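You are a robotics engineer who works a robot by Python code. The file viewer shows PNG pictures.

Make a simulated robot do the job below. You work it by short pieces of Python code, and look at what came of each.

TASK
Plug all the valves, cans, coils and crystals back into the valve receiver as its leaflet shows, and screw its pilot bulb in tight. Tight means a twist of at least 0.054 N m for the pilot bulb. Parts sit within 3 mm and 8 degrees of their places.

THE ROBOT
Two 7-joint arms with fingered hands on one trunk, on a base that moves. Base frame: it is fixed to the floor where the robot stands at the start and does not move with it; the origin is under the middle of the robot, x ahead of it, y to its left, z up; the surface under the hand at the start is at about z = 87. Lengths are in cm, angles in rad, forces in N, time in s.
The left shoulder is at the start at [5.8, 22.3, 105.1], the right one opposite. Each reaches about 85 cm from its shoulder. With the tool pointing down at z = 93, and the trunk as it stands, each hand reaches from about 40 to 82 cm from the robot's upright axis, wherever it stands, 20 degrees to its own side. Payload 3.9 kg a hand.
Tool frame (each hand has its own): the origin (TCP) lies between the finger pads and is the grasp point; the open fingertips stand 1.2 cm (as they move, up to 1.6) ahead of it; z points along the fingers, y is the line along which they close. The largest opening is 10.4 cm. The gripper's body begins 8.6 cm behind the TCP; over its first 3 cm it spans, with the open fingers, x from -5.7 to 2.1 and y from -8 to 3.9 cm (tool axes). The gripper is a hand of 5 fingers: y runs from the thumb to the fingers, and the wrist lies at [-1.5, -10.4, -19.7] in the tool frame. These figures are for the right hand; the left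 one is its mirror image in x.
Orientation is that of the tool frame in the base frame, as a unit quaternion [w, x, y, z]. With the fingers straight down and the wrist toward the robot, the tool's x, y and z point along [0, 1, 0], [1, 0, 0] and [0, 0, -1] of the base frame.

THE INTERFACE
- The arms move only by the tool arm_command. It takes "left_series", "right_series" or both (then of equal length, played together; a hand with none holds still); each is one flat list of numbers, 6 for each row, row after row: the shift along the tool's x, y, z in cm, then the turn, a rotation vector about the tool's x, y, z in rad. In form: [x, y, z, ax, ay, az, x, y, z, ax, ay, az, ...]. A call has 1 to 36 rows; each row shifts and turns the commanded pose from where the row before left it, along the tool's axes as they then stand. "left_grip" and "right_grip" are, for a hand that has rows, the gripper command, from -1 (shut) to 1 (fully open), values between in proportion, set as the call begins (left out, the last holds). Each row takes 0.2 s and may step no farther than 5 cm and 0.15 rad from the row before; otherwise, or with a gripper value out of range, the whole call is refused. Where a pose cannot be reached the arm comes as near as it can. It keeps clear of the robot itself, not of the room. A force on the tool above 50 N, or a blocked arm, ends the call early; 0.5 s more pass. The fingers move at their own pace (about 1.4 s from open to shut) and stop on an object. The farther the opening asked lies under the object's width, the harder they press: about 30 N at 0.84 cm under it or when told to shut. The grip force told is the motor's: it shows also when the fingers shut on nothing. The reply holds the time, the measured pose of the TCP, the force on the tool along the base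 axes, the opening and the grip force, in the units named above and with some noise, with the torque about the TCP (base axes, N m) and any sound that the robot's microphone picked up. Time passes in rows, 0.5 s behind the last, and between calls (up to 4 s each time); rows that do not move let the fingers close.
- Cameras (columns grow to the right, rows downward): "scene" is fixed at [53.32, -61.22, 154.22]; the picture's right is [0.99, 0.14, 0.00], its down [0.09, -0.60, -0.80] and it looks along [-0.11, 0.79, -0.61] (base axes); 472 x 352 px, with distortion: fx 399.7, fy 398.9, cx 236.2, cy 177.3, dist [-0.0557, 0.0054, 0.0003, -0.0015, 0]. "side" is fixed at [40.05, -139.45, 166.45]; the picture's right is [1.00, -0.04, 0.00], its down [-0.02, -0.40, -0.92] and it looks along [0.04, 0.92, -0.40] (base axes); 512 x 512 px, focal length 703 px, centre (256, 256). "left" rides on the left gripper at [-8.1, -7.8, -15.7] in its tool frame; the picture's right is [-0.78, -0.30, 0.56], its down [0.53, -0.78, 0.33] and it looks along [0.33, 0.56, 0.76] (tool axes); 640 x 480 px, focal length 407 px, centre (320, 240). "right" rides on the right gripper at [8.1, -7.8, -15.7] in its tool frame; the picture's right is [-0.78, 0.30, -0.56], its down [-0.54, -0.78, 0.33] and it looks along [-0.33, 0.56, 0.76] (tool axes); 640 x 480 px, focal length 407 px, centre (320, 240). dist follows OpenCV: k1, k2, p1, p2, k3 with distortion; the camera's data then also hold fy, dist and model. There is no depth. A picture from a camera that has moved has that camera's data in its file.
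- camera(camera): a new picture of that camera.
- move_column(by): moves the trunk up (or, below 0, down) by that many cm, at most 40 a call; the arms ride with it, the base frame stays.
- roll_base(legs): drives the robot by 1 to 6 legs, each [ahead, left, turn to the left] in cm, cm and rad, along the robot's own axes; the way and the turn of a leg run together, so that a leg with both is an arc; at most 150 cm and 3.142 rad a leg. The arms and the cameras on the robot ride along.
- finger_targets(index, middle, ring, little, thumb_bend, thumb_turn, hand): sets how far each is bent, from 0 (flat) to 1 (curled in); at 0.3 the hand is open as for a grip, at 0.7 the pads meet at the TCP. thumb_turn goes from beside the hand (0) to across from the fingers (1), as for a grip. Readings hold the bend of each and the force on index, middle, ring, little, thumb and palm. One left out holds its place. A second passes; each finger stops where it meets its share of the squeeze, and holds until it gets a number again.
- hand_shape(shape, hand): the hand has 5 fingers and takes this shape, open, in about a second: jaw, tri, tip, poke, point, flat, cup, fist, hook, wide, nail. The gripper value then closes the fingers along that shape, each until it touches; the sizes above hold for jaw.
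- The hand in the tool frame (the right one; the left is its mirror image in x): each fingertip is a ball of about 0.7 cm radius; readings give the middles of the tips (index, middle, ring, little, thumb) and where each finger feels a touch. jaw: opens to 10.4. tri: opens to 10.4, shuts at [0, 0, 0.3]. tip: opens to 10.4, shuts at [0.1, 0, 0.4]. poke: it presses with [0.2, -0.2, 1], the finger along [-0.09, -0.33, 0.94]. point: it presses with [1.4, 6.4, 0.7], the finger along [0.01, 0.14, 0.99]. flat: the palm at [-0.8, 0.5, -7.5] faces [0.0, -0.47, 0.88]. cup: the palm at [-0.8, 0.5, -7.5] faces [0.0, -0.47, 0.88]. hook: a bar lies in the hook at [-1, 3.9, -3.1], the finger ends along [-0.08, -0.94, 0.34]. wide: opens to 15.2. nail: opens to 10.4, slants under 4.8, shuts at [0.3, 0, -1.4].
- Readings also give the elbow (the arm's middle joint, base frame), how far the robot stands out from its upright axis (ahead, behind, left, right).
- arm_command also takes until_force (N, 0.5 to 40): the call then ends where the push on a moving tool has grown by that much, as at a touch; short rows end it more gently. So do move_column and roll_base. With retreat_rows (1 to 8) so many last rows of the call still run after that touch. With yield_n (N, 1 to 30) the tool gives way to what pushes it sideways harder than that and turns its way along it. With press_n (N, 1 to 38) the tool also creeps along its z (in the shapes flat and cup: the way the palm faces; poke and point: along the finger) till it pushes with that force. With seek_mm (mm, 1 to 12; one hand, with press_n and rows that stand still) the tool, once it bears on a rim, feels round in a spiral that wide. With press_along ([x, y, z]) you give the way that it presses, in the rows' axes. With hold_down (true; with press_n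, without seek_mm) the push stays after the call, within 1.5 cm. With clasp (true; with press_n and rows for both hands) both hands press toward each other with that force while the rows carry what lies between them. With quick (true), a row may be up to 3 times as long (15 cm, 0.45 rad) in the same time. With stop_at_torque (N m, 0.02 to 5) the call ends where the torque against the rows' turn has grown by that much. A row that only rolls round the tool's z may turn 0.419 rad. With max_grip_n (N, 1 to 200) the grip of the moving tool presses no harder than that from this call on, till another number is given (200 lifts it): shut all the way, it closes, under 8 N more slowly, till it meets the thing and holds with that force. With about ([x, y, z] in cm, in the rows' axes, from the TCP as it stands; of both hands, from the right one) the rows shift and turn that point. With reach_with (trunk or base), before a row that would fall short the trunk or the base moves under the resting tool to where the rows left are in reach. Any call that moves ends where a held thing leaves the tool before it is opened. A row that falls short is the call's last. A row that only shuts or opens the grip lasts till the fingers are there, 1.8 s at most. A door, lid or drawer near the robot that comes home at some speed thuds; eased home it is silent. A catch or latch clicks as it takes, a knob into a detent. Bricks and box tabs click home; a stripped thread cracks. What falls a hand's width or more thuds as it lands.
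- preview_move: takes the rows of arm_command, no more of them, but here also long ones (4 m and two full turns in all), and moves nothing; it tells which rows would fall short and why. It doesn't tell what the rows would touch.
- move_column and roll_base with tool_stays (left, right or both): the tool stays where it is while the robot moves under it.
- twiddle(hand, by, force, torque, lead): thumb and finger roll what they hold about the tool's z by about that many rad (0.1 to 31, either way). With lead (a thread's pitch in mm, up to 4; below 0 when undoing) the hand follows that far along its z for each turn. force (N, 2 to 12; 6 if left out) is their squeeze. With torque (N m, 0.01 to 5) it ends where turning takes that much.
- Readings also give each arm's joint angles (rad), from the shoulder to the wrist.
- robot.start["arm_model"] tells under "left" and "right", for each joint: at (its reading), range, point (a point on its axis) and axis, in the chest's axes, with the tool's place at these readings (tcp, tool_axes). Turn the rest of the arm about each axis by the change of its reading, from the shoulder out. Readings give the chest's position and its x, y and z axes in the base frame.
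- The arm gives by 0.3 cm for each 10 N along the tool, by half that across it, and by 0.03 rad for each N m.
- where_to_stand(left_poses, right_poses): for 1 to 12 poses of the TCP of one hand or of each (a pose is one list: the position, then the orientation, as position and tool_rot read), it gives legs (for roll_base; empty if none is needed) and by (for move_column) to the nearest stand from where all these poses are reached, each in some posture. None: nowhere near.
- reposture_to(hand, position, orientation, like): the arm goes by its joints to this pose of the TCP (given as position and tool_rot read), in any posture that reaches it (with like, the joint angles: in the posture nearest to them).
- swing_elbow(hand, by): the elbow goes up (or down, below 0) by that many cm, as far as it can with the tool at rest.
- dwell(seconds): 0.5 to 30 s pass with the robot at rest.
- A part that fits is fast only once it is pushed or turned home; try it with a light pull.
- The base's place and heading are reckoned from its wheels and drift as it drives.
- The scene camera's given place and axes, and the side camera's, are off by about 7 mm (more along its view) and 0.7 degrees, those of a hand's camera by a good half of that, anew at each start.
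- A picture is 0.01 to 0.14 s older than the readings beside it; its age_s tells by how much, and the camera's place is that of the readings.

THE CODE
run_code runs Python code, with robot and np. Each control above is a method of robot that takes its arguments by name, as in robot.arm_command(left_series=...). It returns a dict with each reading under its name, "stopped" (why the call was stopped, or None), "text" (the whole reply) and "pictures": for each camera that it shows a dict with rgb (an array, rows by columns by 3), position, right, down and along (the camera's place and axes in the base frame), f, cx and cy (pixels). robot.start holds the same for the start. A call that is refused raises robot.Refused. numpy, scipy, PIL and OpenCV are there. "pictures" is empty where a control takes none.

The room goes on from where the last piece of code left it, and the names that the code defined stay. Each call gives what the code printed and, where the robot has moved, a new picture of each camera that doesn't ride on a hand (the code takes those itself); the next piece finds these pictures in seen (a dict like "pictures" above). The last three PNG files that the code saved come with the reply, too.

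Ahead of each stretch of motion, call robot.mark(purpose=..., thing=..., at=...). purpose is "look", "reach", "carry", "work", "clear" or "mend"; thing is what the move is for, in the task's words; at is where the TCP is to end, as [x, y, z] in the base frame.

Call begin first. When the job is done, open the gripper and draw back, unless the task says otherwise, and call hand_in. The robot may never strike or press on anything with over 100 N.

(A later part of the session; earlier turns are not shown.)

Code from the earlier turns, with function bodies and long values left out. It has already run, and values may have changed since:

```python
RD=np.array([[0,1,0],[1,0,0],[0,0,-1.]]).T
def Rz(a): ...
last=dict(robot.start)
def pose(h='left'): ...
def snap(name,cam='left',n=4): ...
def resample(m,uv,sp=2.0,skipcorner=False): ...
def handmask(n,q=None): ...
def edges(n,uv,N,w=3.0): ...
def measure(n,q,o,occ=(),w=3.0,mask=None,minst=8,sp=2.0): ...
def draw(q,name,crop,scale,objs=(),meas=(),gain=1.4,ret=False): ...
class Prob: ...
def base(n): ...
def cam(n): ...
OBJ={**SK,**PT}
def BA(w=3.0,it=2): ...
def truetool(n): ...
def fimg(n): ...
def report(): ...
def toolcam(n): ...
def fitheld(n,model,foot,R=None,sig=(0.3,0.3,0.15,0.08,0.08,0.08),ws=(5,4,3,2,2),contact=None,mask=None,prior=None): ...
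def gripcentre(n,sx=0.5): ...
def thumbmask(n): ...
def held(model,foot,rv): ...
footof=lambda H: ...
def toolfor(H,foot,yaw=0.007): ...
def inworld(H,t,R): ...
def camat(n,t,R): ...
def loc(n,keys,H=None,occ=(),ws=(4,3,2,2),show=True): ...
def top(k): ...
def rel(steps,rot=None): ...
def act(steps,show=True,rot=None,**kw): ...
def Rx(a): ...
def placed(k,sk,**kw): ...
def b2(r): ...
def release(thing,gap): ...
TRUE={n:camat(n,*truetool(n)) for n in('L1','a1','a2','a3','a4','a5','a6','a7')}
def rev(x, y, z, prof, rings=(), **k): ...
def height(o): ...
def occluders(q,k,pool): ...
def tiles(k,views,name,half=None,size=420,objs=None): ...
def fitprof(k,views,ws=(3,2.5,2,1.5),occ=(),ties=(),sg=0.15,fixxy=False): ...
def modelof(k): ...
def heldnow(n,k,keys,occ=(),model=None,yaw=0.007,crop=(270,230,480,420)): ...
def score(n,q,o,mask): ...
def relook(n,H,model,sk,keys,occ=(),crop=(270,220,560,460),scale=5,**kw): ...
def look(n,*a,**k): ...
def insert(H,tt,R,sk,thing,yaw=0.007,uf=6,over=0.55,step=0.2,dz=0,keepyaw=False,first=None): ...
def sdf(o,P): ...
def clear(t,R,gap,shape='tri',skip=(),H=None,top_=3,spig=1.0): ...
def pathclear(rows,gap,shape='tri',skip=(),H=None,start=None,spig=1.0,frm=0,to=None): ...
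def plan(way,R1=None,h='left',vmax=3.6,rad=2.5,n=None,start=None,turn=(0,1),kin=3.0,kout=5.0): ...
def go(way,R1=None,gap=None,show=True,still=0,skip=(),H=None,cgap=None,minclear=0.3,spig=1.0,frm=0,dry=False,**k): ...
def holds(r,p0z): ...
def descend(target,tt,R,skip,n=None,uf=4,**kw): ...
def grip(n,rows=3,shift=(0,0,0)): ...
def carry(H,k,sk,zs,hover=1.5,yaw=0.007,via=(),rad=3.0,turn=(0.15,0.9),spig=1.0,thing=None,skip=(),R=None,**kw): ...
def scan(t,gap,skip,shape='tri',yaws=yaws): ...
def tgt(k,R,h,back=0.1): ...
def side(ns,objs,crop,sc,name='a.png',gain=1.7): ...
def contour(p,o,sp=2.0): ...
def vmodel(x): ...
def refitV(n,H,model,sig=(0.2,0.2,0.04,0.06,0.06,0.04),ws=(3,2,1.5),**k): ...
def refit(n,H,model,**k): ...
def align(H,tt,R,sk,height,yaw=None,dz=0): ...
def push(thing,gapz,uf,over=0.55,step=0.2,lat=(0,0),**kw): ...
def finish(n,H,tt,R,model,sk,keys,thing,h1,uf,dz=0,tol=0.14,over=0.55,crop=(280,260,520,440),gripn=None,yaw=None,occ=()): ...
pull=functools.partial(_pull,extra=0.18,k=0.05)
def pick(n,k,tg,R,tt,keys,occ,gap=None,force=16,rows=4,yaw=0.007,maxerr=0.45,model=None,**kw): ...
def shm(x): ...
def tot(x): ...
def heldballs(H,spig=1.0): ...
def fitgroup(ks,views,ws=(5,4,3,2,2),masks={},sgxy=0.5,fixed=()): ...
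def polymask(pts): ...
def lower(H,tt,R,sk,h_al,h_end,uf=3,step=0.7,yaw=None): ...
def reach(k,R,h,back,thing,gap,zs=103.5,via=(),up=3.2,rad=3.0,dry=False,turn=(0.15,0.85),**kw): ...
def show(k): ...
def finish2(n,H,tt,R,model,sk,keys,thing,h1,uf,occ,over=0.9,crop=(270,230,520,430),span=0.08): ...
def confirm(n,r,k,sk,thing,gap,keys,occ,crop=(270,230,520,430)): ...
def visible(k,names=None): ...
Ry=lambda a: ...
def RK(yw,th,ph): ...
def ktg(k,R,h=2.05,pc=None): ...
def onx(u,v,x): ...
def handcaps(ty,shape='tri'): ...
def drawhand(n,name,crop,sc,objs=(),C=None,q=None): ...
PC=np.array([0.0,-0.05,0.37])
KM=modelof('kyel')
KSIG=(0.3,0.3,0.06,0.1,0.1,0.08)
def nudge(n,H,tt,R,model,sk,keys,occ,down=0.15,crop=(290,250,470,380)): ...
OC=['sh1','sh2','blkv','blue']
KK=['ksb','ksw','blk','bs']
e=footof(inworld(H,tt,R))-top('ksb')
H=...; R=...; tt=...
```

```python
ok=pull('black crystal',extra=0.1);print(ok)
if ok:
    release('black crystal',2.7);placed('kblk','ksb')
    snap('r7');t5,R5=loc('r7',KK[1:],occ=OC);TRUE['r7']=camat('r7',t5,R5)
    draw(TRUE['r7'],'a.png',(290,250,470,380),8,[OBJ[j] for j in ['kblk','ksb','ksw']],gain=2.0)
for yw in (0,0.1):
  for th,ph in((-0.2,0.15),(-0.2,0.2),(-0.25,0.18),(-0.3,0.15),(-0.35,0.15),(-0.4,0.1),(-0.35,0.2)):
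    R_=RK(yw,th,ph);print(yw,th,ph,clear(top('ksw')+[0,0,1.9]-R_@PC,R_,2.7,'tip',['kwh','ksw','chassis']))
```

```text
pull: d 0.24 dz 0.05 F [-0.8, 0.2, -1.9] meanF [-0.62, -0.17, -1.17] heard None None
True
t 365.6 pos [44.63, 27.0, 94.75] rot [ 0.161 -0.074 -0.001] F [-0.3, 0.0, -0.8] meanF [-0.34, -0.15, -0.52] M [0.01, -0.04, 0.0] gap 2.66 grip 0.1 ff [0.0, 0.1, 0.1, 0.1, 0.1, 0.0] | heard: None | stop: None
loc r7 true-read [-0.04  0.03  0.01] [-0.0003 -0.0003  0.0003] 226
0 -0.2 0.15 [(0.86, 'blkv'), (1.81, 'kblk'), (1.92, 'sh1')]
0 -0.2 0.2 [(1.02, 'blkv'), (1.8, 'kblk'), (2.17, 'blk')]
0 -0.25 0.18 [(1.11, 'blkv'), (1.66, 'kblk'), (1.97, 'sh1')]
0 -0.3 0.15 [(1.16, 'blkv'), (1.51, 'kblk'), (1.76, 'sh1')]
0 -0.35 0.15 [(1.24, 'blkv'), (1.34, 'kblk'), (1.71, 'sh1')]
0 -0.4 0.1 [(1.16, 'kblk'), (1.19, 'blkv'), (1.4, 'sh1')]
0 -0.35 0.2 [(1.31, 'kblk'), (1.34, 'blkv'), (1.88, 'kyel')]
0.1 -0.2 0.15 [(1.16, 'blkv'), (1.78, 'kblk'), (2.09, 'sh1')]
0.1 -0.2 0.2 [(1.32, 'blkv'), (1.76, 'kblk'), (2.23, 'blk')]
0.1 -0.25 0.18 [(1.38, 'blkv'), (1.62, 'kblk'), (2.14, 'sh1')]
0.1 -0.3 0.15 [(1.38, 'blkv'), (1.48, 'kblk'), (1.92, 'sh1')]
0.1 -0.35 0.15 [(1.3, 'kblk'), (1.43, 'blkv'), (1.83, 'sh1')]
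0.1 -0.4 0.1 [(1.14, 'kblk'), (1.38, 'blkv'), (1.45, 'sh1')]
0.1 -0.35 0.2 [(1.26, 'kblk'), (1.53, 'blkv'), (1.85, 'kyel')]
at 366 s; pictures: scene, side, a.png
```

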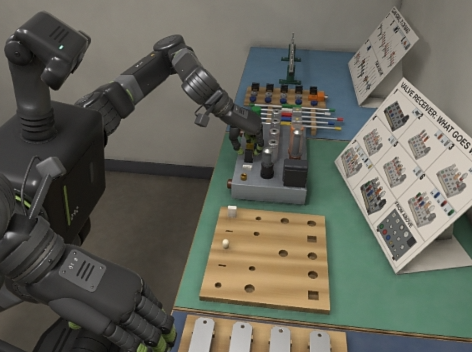

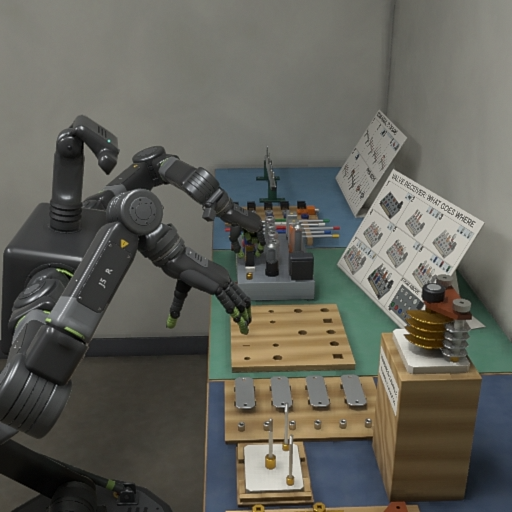

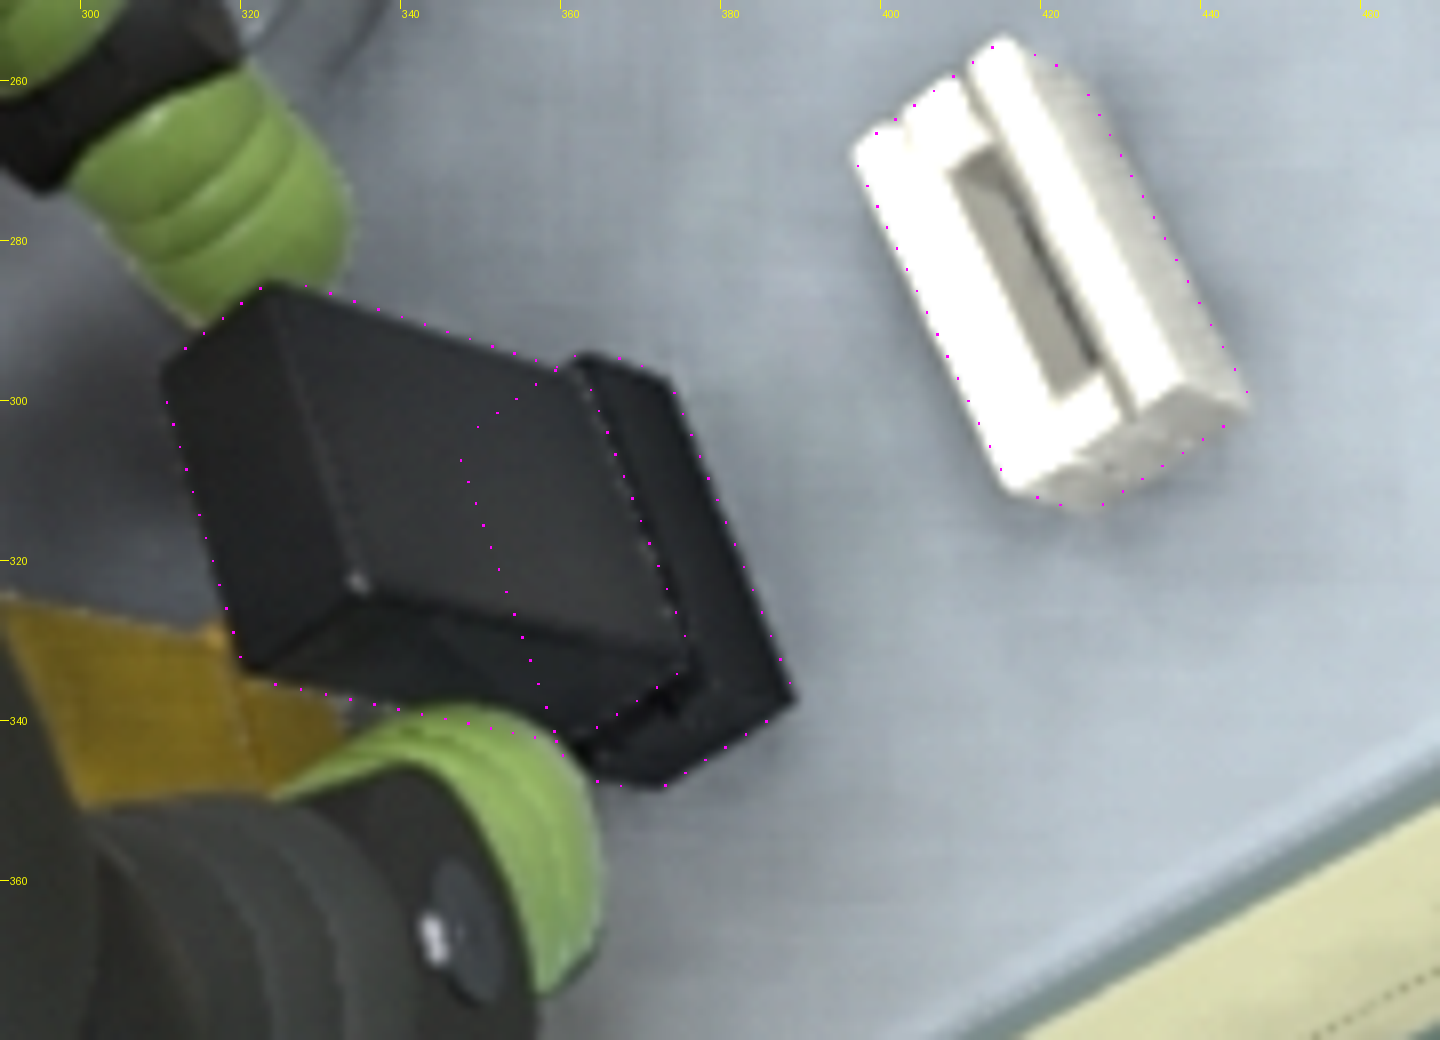

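```python
RKW=RK(0,-0.24,0.15);tg=ktg('kwh',RKW,1.95);print(clear(tg,RKW,3.0,'tip',['kwh']))
robot.mark(purpose='reach',thing='white crystal',at=list(tg))
p0,_=pose();way=[np.r_[p0[:2],98.3],(42.2,21,98.3),tg+[0,0,6],tg+[0,0,2.3]]
r=go(way,RKW,gap=3.0,rad=[1.5,4,2],turn=(0.3,0.9),skip=['kblk','ksb'],minclear=0.6)
snap('t1');tt,R=loc('t1',['kwh','bulb'],occ=['kwh','bulb']);TRUE['t1']=camat('t1',tt,R);print(tg-tt)
draw(TRUE['t1'],'a.png',(200,160,640,440),3,[OBJ[k] for k in ['kwh','bulb']])
```

```text
[(0.92, 'board'), (2.49, 'chassis'), (3.22, 'bs')]
rows 11 clear [(0.96, 'kwh', 10), (0.99, 'sh1', 0), (1.55, 'v1', 0), (1.74, 'blkv', 3)]
t 368.5 pos [42.6, 8.93, 92.03] rot [-0.238 -0.148  0.017] F [-0.2, -0.3, -0.1] meanF None M [-0.01, -0.01, -0.04] gap 3.01 grip 0.0 ff [0.1, 0.0, 0.1, 0.0, 0.0, 0.0] | heard: None | stop: None
loc t1 true-read [0.07 0.04 0.07] [-0.0013 -0.0002  0.0023] 94
[ 0.00420411  0.21547768 -2.31362614]
at 368 s; pictures: scene, side, a.png
```

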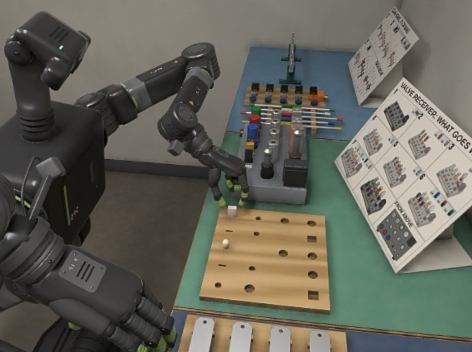

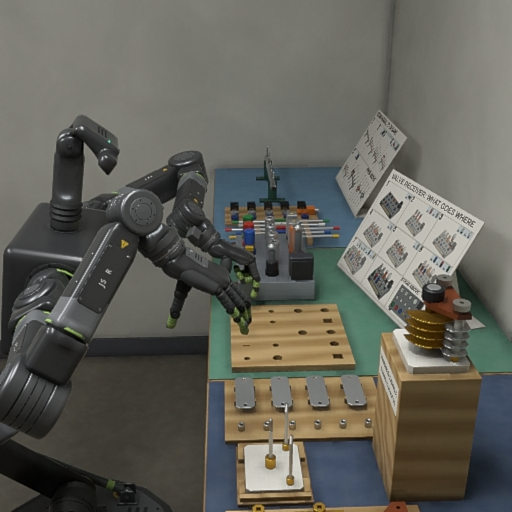

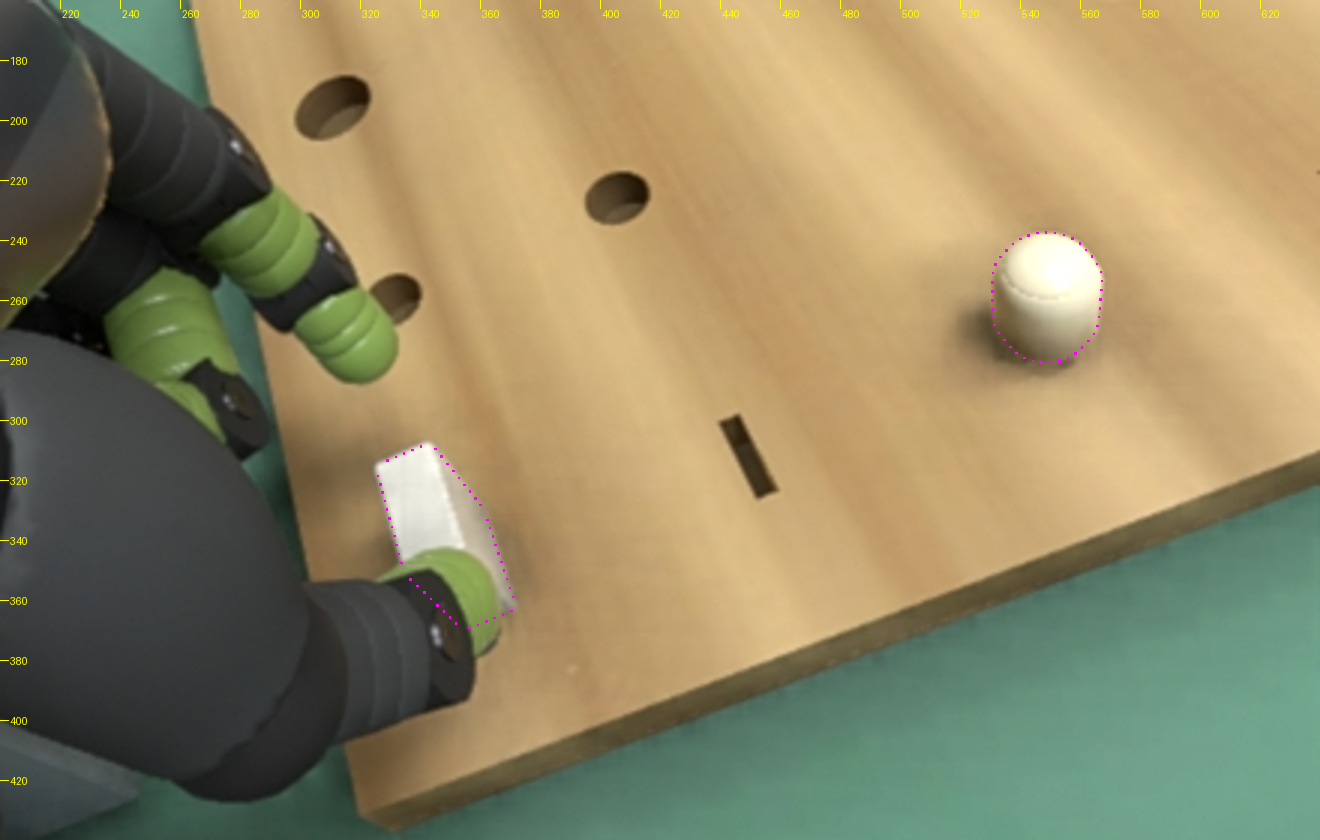

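```python
H=pick('t2','kwh',tg,RKW,tt,['bulb'],['kwh','bulb'],force=15,rows=4,yaw=0.01,maxerr=0.3,model=KM)
```

```text
rows 4 clear [(0.85, 'board', 3), (2.46, 'chassis', 3), (3.21, 'bs', 3), (5.52, 'blkv', 3)]
t 370.0 pos [42.56, 9.21, 89.88] rot [-0.238 -0.148  0.014] F [-1.0, 0.2, 0.4] meanF None M [-0.02, 0.02, 0.0] gap 3.01 grip 0.2 ff [0.0, 0.1, 0.1, 0.0, 0.1, 0.0] | heard: None | stop: None
loc t2a true-read [ 0.03 -0.04  0.04] [-0.0004  0.      0.0009] 115
to go [ 0.08  0.01 -0.13]
t 371.8 pos [42.78, 9.15, 89.83] rot [-0.24  -0.149  0.017] F [0.3, -0.2, -0.9] meanF [0.19, 0.34, 0.29] M [0.01, 0.02, 0.0] gap 1.75 grip 14.9 ff [13.9, 0.0, 0.1, 0.0, 13.9, 0.1] | heard: None | stop: None
tips [[0.01, 1.43, 0.43], [0.75, -0.24, -5.6], [2.48, -0.65, -6.3], [3.58, -0.71, -6.89], [-0.03, -1.5, 0.16]] [[0.05, 1.07, 0.34], None, None, None, [-0.07, -1.1, 0.25]]
loc t2b true-read [-0.05  0.02 -0.03] [ 0.0002 -0.     -0.0004] 59
foot expected [ 0.47 -0.39  2.24] fit [ 0.43 -0.29  2.23] [-0.013 -0.018 -0.002]
at 372 s; pictures: scene, side, b.png
```

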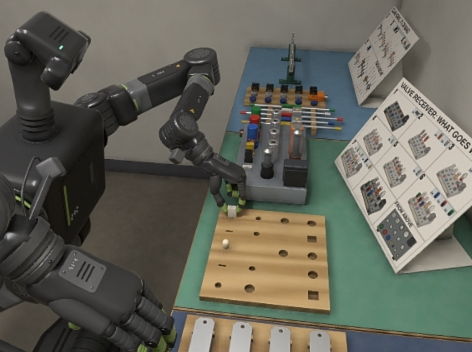

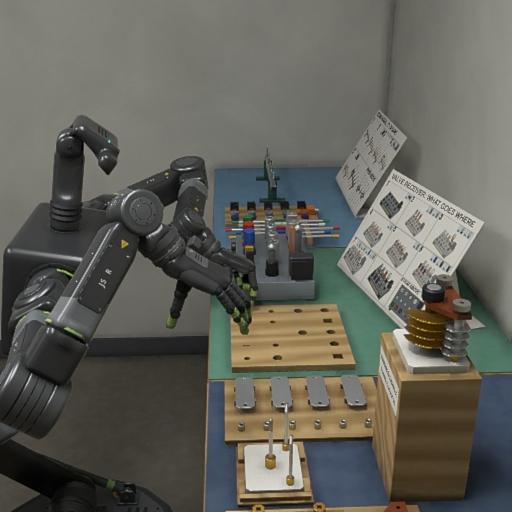

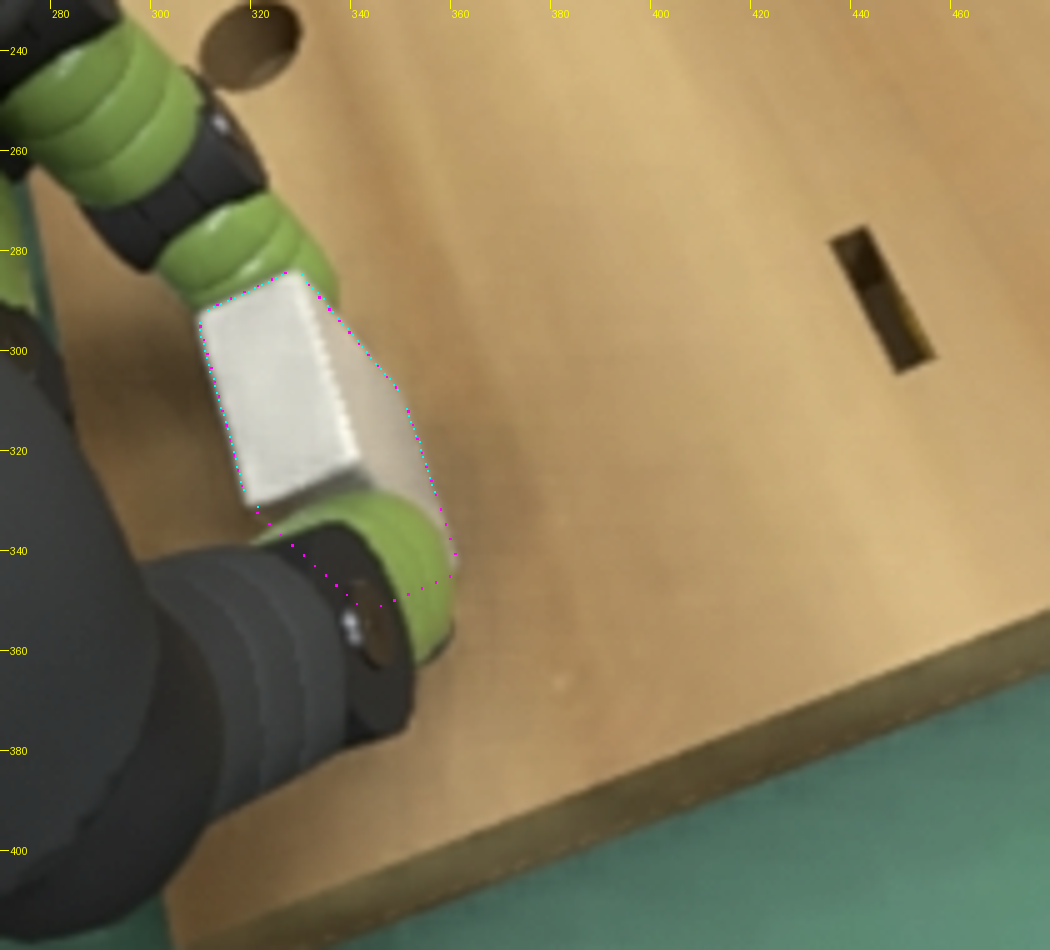

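```python
print(visible('bs'))
fitgroup(['bs'],['e3','e5','j1','r3','r5','r7','q1'],ws=(1.2,1.0,1.0));OBJ['bs']['b']=OBJ['bs']['a']
tiles('bs',['e3','j1','r3','r5','r7','q1'],'b.png',half=32)
r=carry(H,'kwh','ksw',97.5,hover=1.5,yaw=0.008,via=[(42.4,19.5,97.5)],rad=[3,3,1.2],spig=0.9,thing='white crystal',skip=['ksw'],minclear=0.7)
KK=['ksw','blk','bs'];OC=['sh1','blkv','kblk']
H,tt,R=look('t3',H,KM,'ksw',KK,OC,span=0.06,ws=(2,1.5),crop=(260,180,560,420),scale=5,sig=KSIG)
TRUE['t3']=camat('t3',tt,R)
```

```text
[('e3', 24.0), ('e5', 22.0), ('j1', 34.0), ('q0', 33.0), ('q1', 31.0), ('q3', 19.0), ('q4', 18.0), ('q5', 18.0), ('q7', 18.0), ('r3', 19.0), ('r4', 19.0), ('r5', 19.0), ('r7', 18.0)]
['bs'] [ 1.526  1.56   1.077 44.217 19.107  0.   ]
rows 11 clear [(1.09, 'blkv', 10), (1.44, 'chassis', 10), (1.75, 'kblk', 8), (1.79, 'bs', 6)]
t 374.5 pos [44.53, 23.74, 96.24] rot [-0.22  -0.138  0.017] F [0.2, 0.1, -0.5] meanF None M [-0.01, 0.01, -0.01] gap 1.75 grip 15.1 ff [13.9, 0.0, 0.0, 0.0, 13.9, 0.0] | heard: None | stop: None
held [ 0.44 -0.24  2.23] moved [ 0.    0.05 -0.01] [-0.023  0.003  0.01 ] score 8.05
loc t3 true-read [ 0.04  0.09 -0.  ] [-0.0001  0.0004  0.002 ] 154
foot - socket [0.01 0.23 1.6 ] tilt [ 0.006 -0.026  0.011]
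at 374 s; pictures: scene, side, b.png, a.png
```

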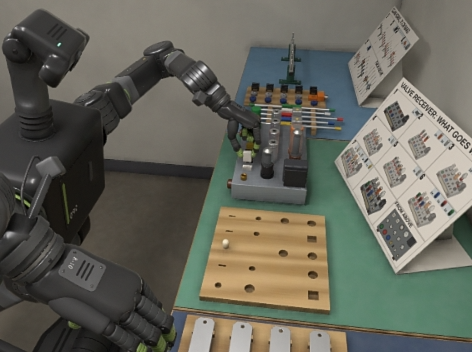

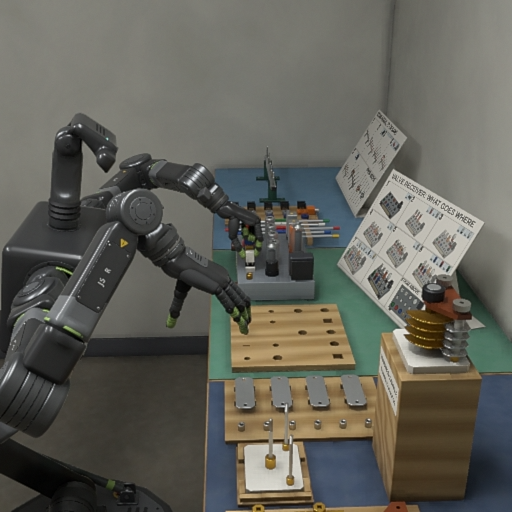

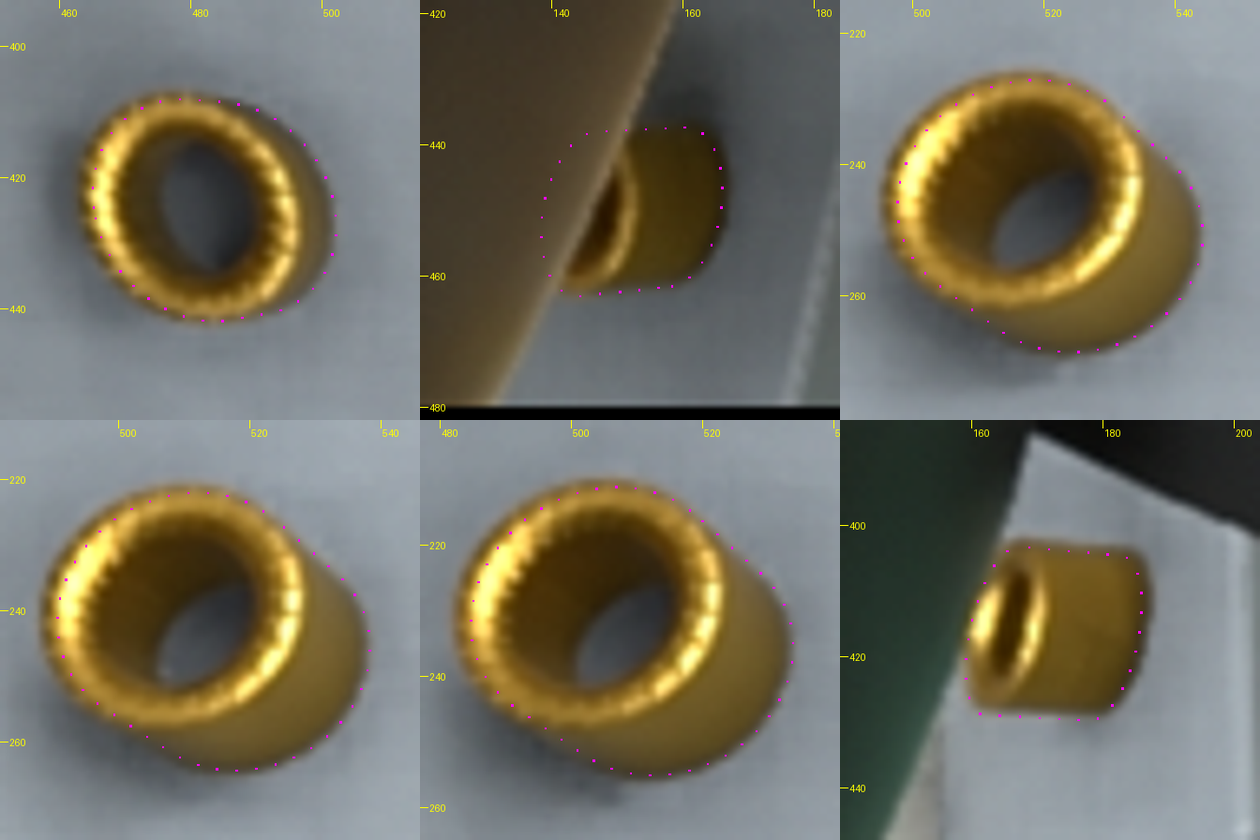

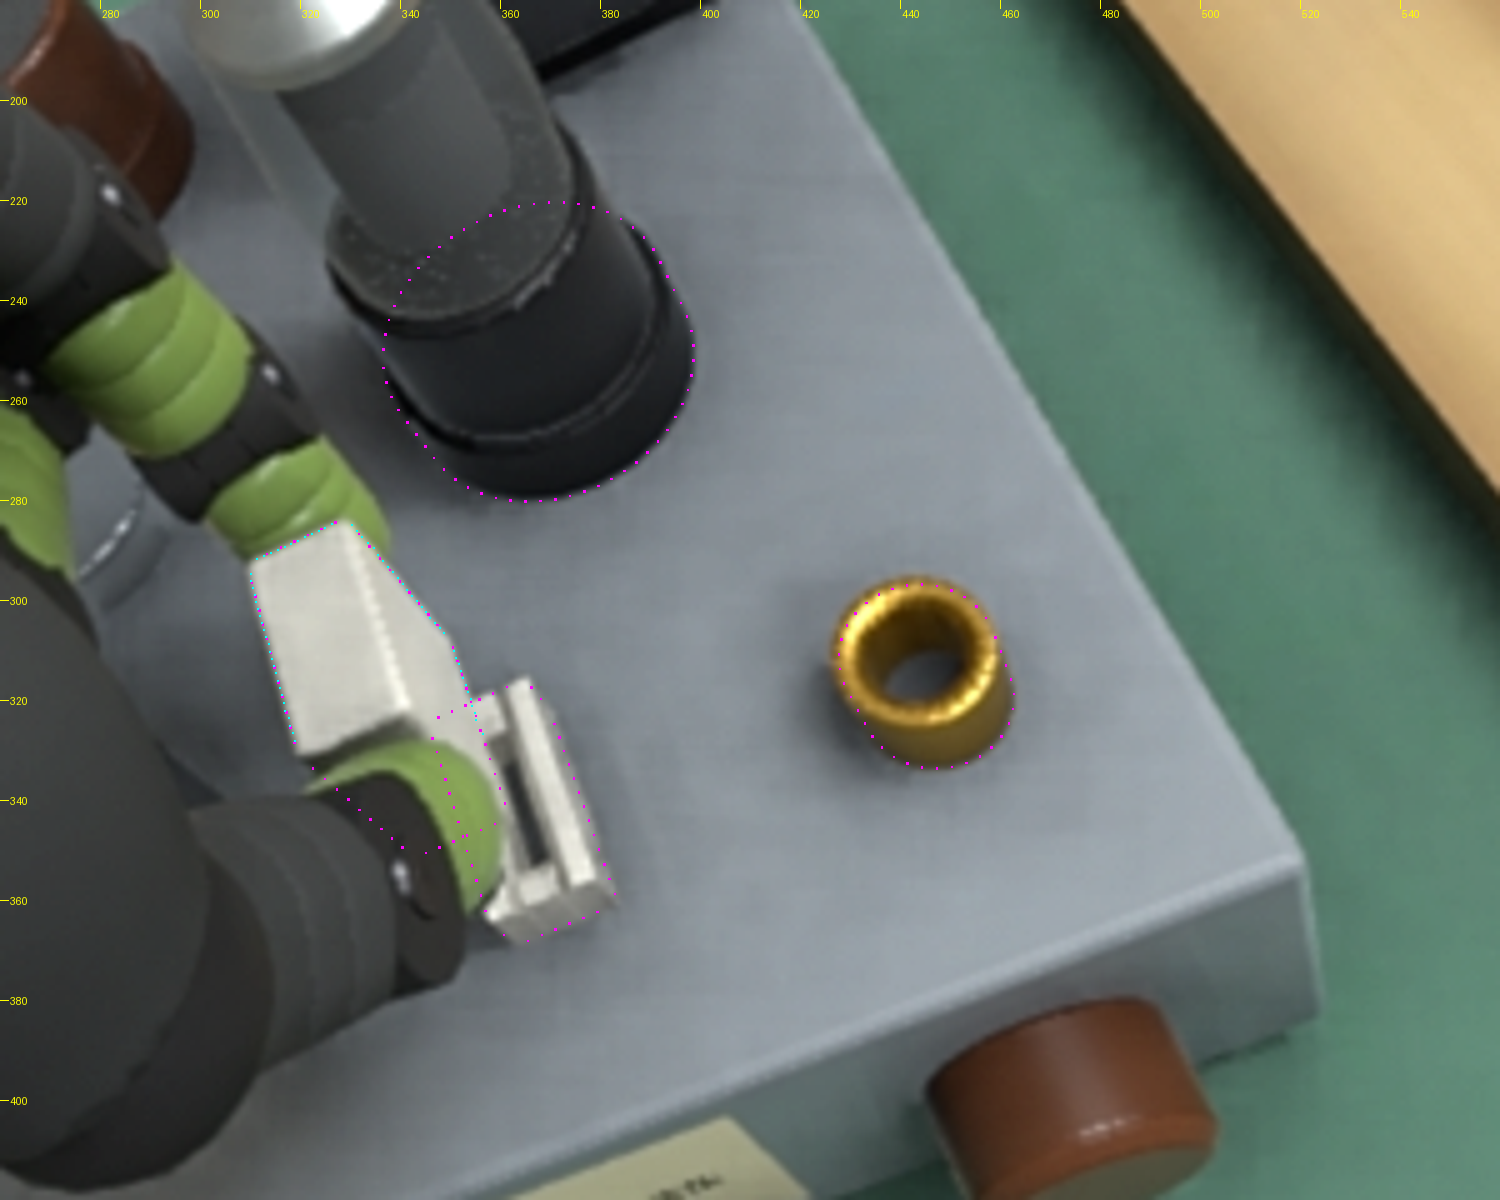

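```python
OBJ['bs'].update(a=1.58,b=1.58,h=1.2,x=44.23,y=19.14)
Hs=dict(H);tt2=tt.copy();tt2[1]-=0.04
align(H,tt2,R,'ksw',1.02,yaw=0.008)
H,tt,R=look('t4',H,KM,'ksw',['ksw','blk'],OC,span=0.04,ws=(1.5,1.2),crop=(290,250,470,380),scale=8,sig=(0.1,0.1,0.04,0.04,0.04,0.03))
TRUE['t4']=camat('t4',tt,R);print(clear(tt-[0,0,1.1],R,2.7,'tip',['kwh','ksw','chassis']))
```

```text
align [ 0.04 -0.17 -0.58] [-0.006  0.026 -0.003]
t 375.2 pos [44.52, 23.58, 95.44] rot [-0.233 -0.116  0.02 ] F [-0.6, -0.4, -0.4] meanF None M [0.0, 0.0, 0.03] gap 1.7 grip 14.6 ff [13.9, 0.0, 0.0, 0.0, 13.9, 0.0] | heard: None | stop: None
held [ 0.41 -0.27  2.23] moved [-0.03 -0.03  0.  ] [ 0.012 -0.011 -0.009] score 7.83
loc t4 true-read [0.1  0.06 0.06] [ 0.     -0.0005  0.0003] 89
foot - socket [-0.02 -0.02  0.86] tilt [-0.019  0.009  0.014]
[(0.88, 'blkv'), (1.51, 'kblk'), (1.68, 'sh1')]
at 375 s; pictures: scene, side, a.png
```

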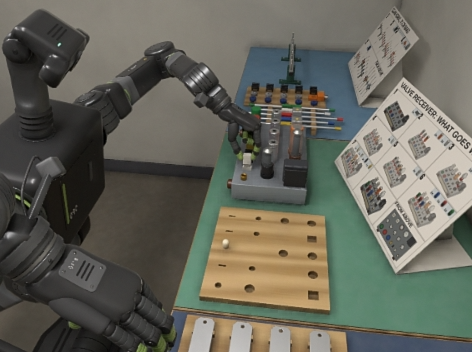

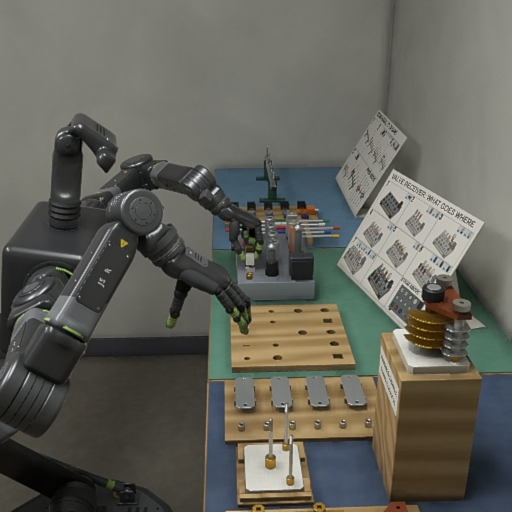

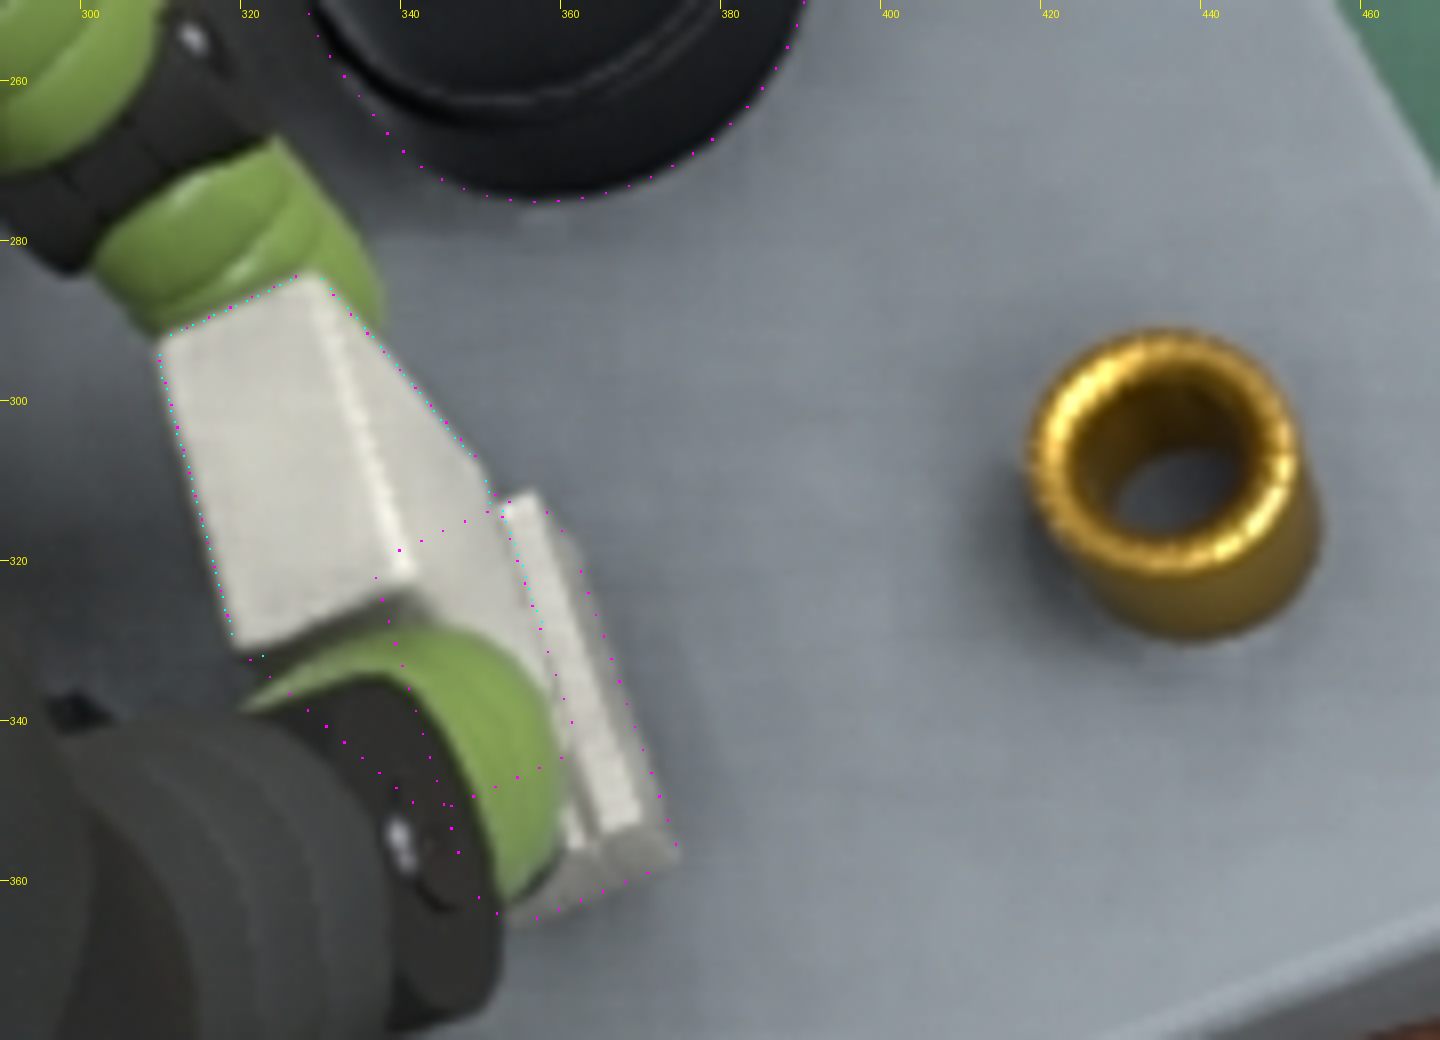

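```python
r=push('white crystal',0.86,7,over=0.7,step=0.15,lat=(0.0,0.01))
H,tt,R=look('t5',H,KM,'ksw',['blk','bs'],OC,span=0.04,ws=(1.5,1.2),crop=(290,250,470,380),scale=8,sig=(0.1,0.1,0.06,0.04,0.04,0.03))
if r.get('heard') and 'snap' in str(r['heard']):
    ok=pull('white crystal',extra=0.1);print(ok)
    if ok:
        release('white crystal',2.7);placed('kwh','ksw')
        snap('t6');t5,R5=loc('t6',['blk','bs'],occ=OC);TRUE['t6']=camat('t6',t5,R5)
        draw(TRUE['t6'],'b.png',(290,250,470,380),8,[OBJ[j] for j in ['kwh','ksw','bs']])
```

```text
seat z (reading) 94.58
t 377.9 pos [44.57, 23.57, 94.66] rot [-0.234 -0.109  0.023] F [1.2, 1.8, 2.0] meanF None M [-0.03, -0.04, 0.04] gap 1.75 grip 15.0 ff [14.6, 0.0, 0.0, 0.1, 13.9, 0.0] | heard: snap | stop: stopped in row 11 (left hand): the force on the tool changed by as much as was asked; the commanded pose now lies on the row's line, as far along as the tool got
held [ 0.4  -0.27  2.21] moved [-0.01  0.   -0.02] [ 0.039 -0.025  0.006] score 7.54
loc t5 true-read [-0.02 -0.   -0.  ] [-0.0002  0.0005  0.    ] 129
foot - socket [-0.11 -0.1   0.04] tilt [-0.045  0.053 -0.001]
pull: d 0.2 dz 0.04 F [1.6, 0.4, -3.3] meanF [1.71, 1.24, -1.38] heard None None
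True
t 380.4 pos [44.49, 23.51, 94.78] rot [-0.234 -0.109  0.023] F [0.1, -0.4, 0.5] meanF [0.44, 0.39, -0.53] M [0.03, 0.0, 0.01] gap 2.65 grip 0.0 ff [0.0, 0.0, 0.0, 0.0, 0.1, 0.0] | heard: None | stop: None
loc t6 true-read [-0.    0.01  0.01] [-0.0002  0.0003  0.0001] 139
at 380 s; pictures: scene, side, a.png, b.png
```

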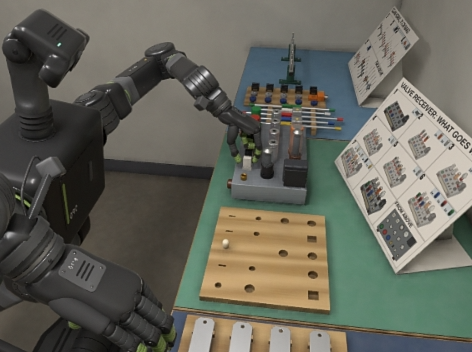

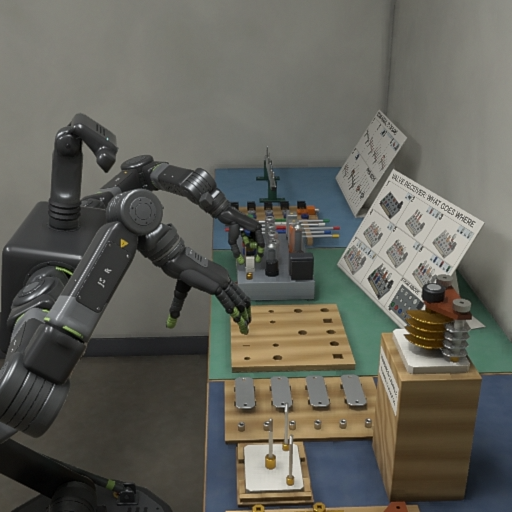

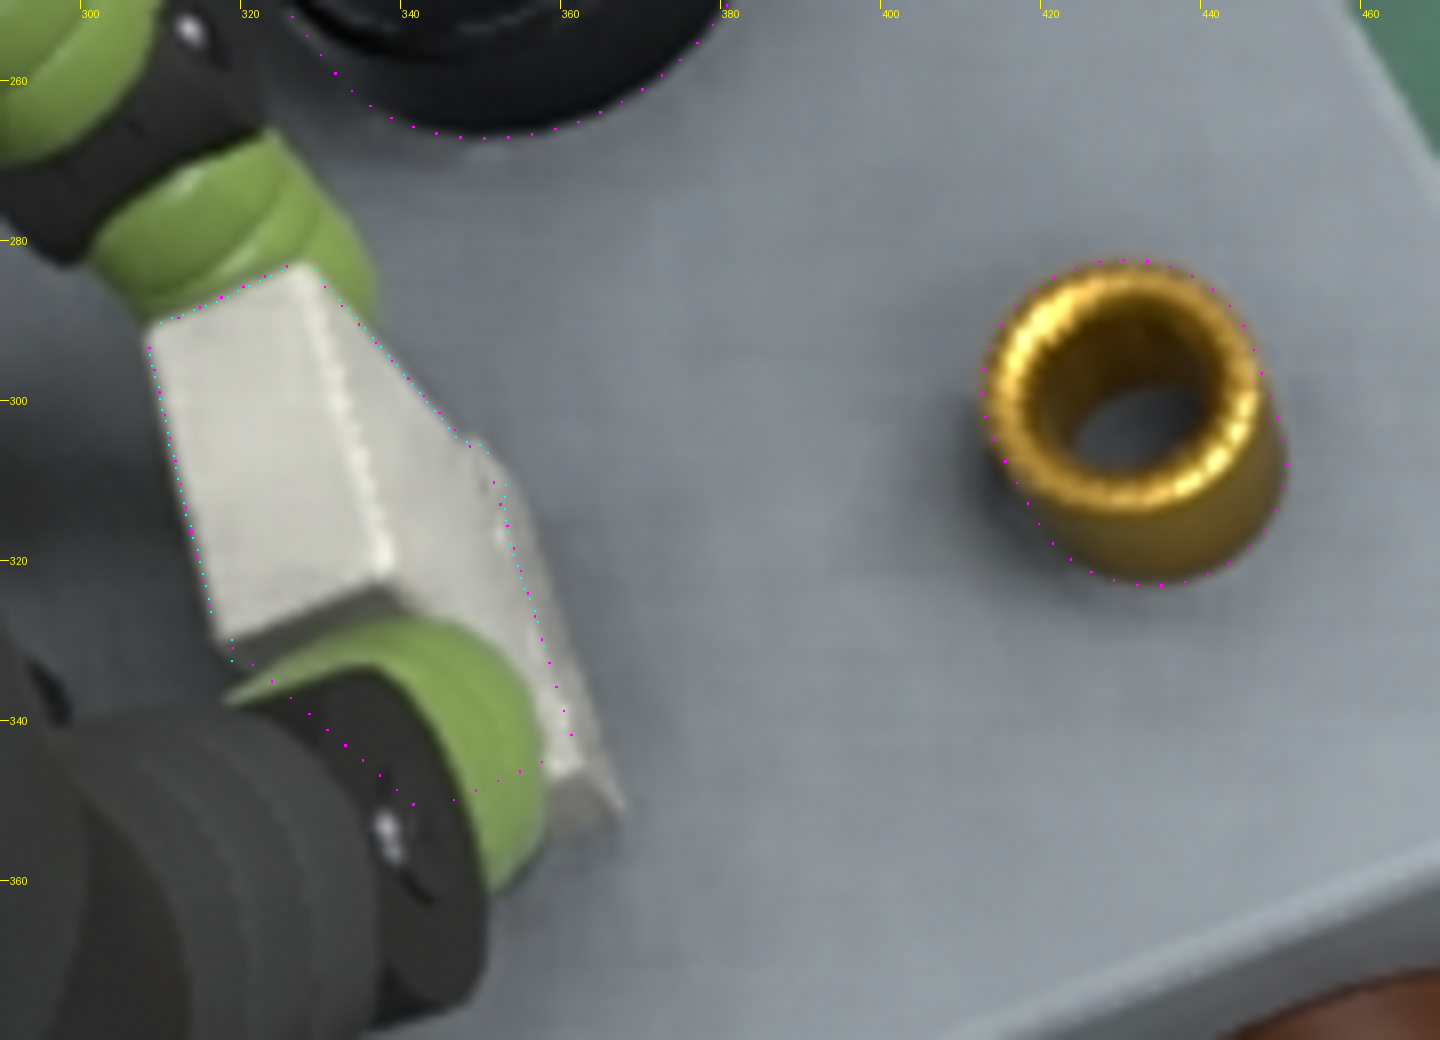

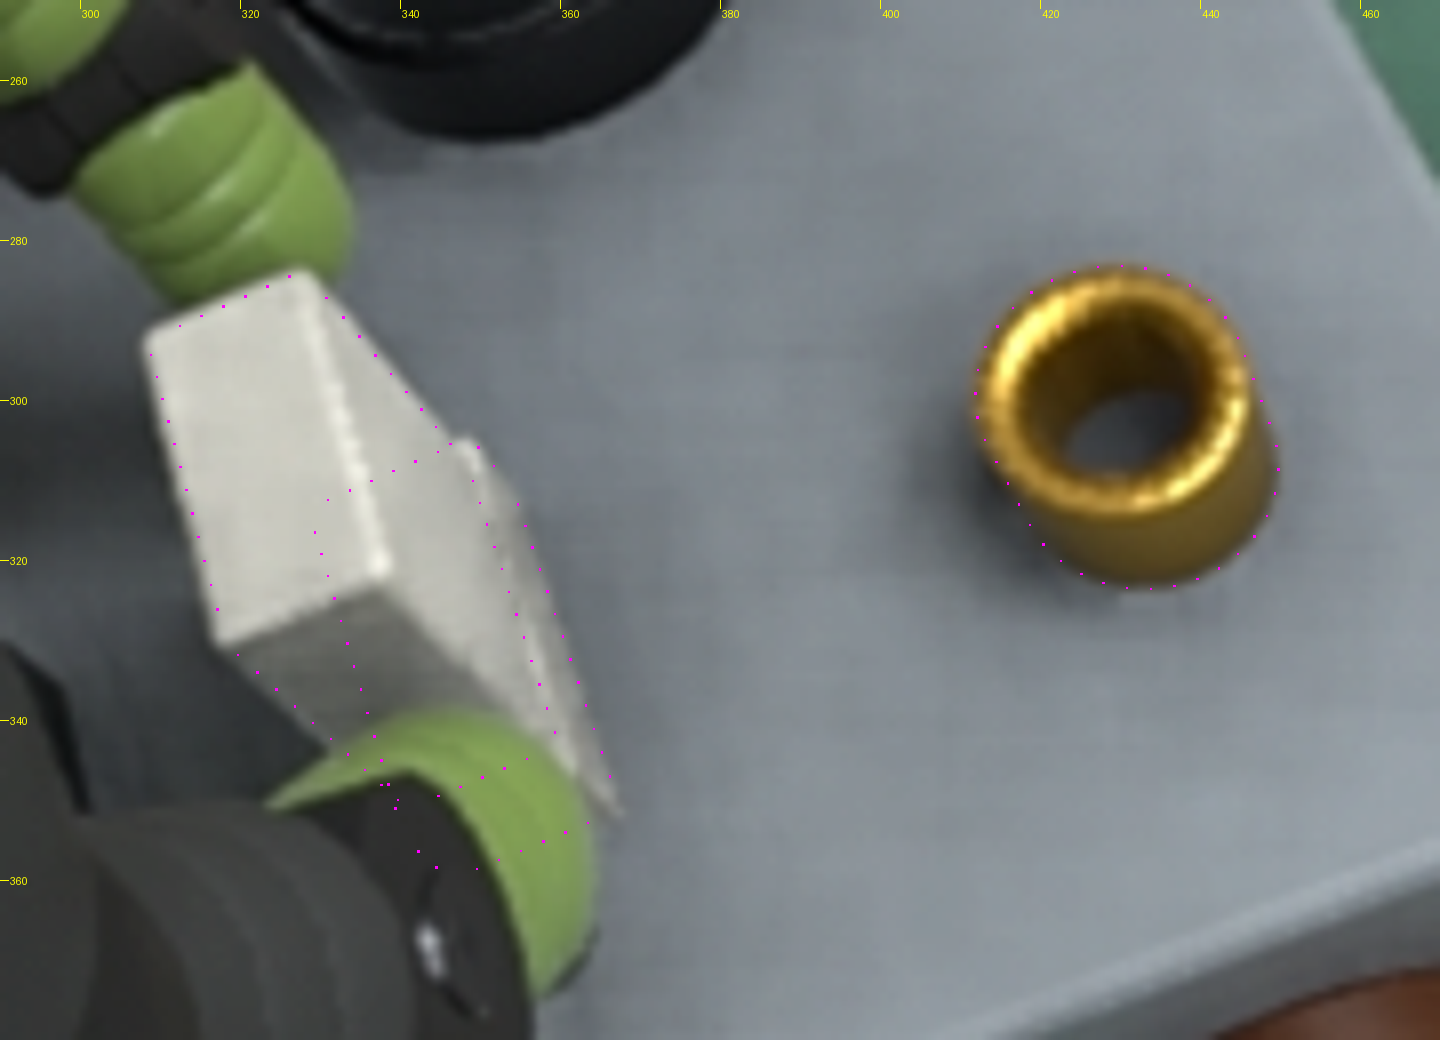

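```python
ys=np.arange(-1.8,2.5,0.2)
print(' '.join('%5.1f'%y for y in ys))
for dz in (1.5,2.0):
    print(scan(top('bs')+[0,0,dz],2.4,['bulb','bs','chassis'],'tip',ys))
p0,_=pose()
for y in (-1.4,-1.1,-0.8,1.2,1.5,1.8,2.1):
    Rr=Rz(y)@RD;tb=footof(OBJ['bulb'])+[0,0,1.6]
    way=[np.r_[p0[:2],98],(42,15,98),tb+[0,0,6],tb]
    rows=plan(way,Rr,rad=[1.5,4,2],turn=(0.3,0.8),vmax=4.7)
    rows2=plan([tb+[0,0,8],top('bs')+[0,0,5],top('bs')+[0,0,1.5]],Rr,start=(tb,Rr),rad=1,n=8)
    a=robot.preview_move(left_series=rows+rows2)['text'];print(y,len(rows+rows2)//6,a[:260].replace('\n',' | '))
print(last['left_joint angles'],robot.start['arm_model']['left']['range'])
```

```text
-1.8  -1.6  -1.4  -1.2  -1.0  -0.8  -0.6  -0.4  -0.2  -0.0   0.2   0.4   0.6   0.8   1.0   1.2   1.4   1.6   1.8   2.0   2.2   2.4
  0.4   0.3   0.4   0.4   0.2  -0.4  -0.7  -0.3   0.0   0.4   0.3   0.1   0.1   0.5   0.7   0.4   0.2   0.1   0.1   0.4   0.9   1.5
  0.6   0.6   0.6   0.5   0.2  -0.2  -0.5  -0.2   0.1   0.5   0.5   0.1   0.1   0.5   0.9   0.6   0.4   0.3   0.4   0.6   1.0   1.6
-1.4 36 every row is in reach | left fingertips at the last pose, as now bent (base frame): [[44.6, 17.1, 93.7], [44.9, 19.7, 99.2], [46.6, 20.2, 99.9], [47.7, 20.5, 100.5], [43.9, 21.2, 93.8]]
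-1.1 32 every row is in reach | left fingertips at the last pose, as now bent (base frame): [[45.2, 17.3, 93.7], [44.7, 20.0, 99.2], [46.2, 20.9, 100.0], [47.1, 21.5, 100.6], [43.3, 21.1, 93.8]]
-0.8 28 every row is in reach | left fingertips at the last pose, as now bent (base frame): [[45.7, 17.6, 93.8], [44.5, 20.1, 99.3], [45.6, 21.4, 100.0], [46.3, 22.2, 100.6], [42.8, 20.7, 93.9]]
1.2 33 every row is in reach | left fingertips at the last pose, as now bent (base frame): [[45.0, 21.1, 93.7], [43.3, 19.0, 99.2], [41.6, 19.4, 99.9], [40.6, 19.7, 100.5], [43.5, 17.2, 93.8]]
Traceback (most recent call last):
  File "code153", line 12, in <module>
    a=robot.preview_move(left_series=rows+rows2)['text'];print(y,len(rows+rows2)//6,a[:260].replace('\n',' | '))
      ~~~~~~~~~~~~~~~~~~^^^^^^^^^^^^^^^^^^^^^^^^
Refused: series must be a list of 6 to 216 entries
at 380 s; pictures: scene, side
```

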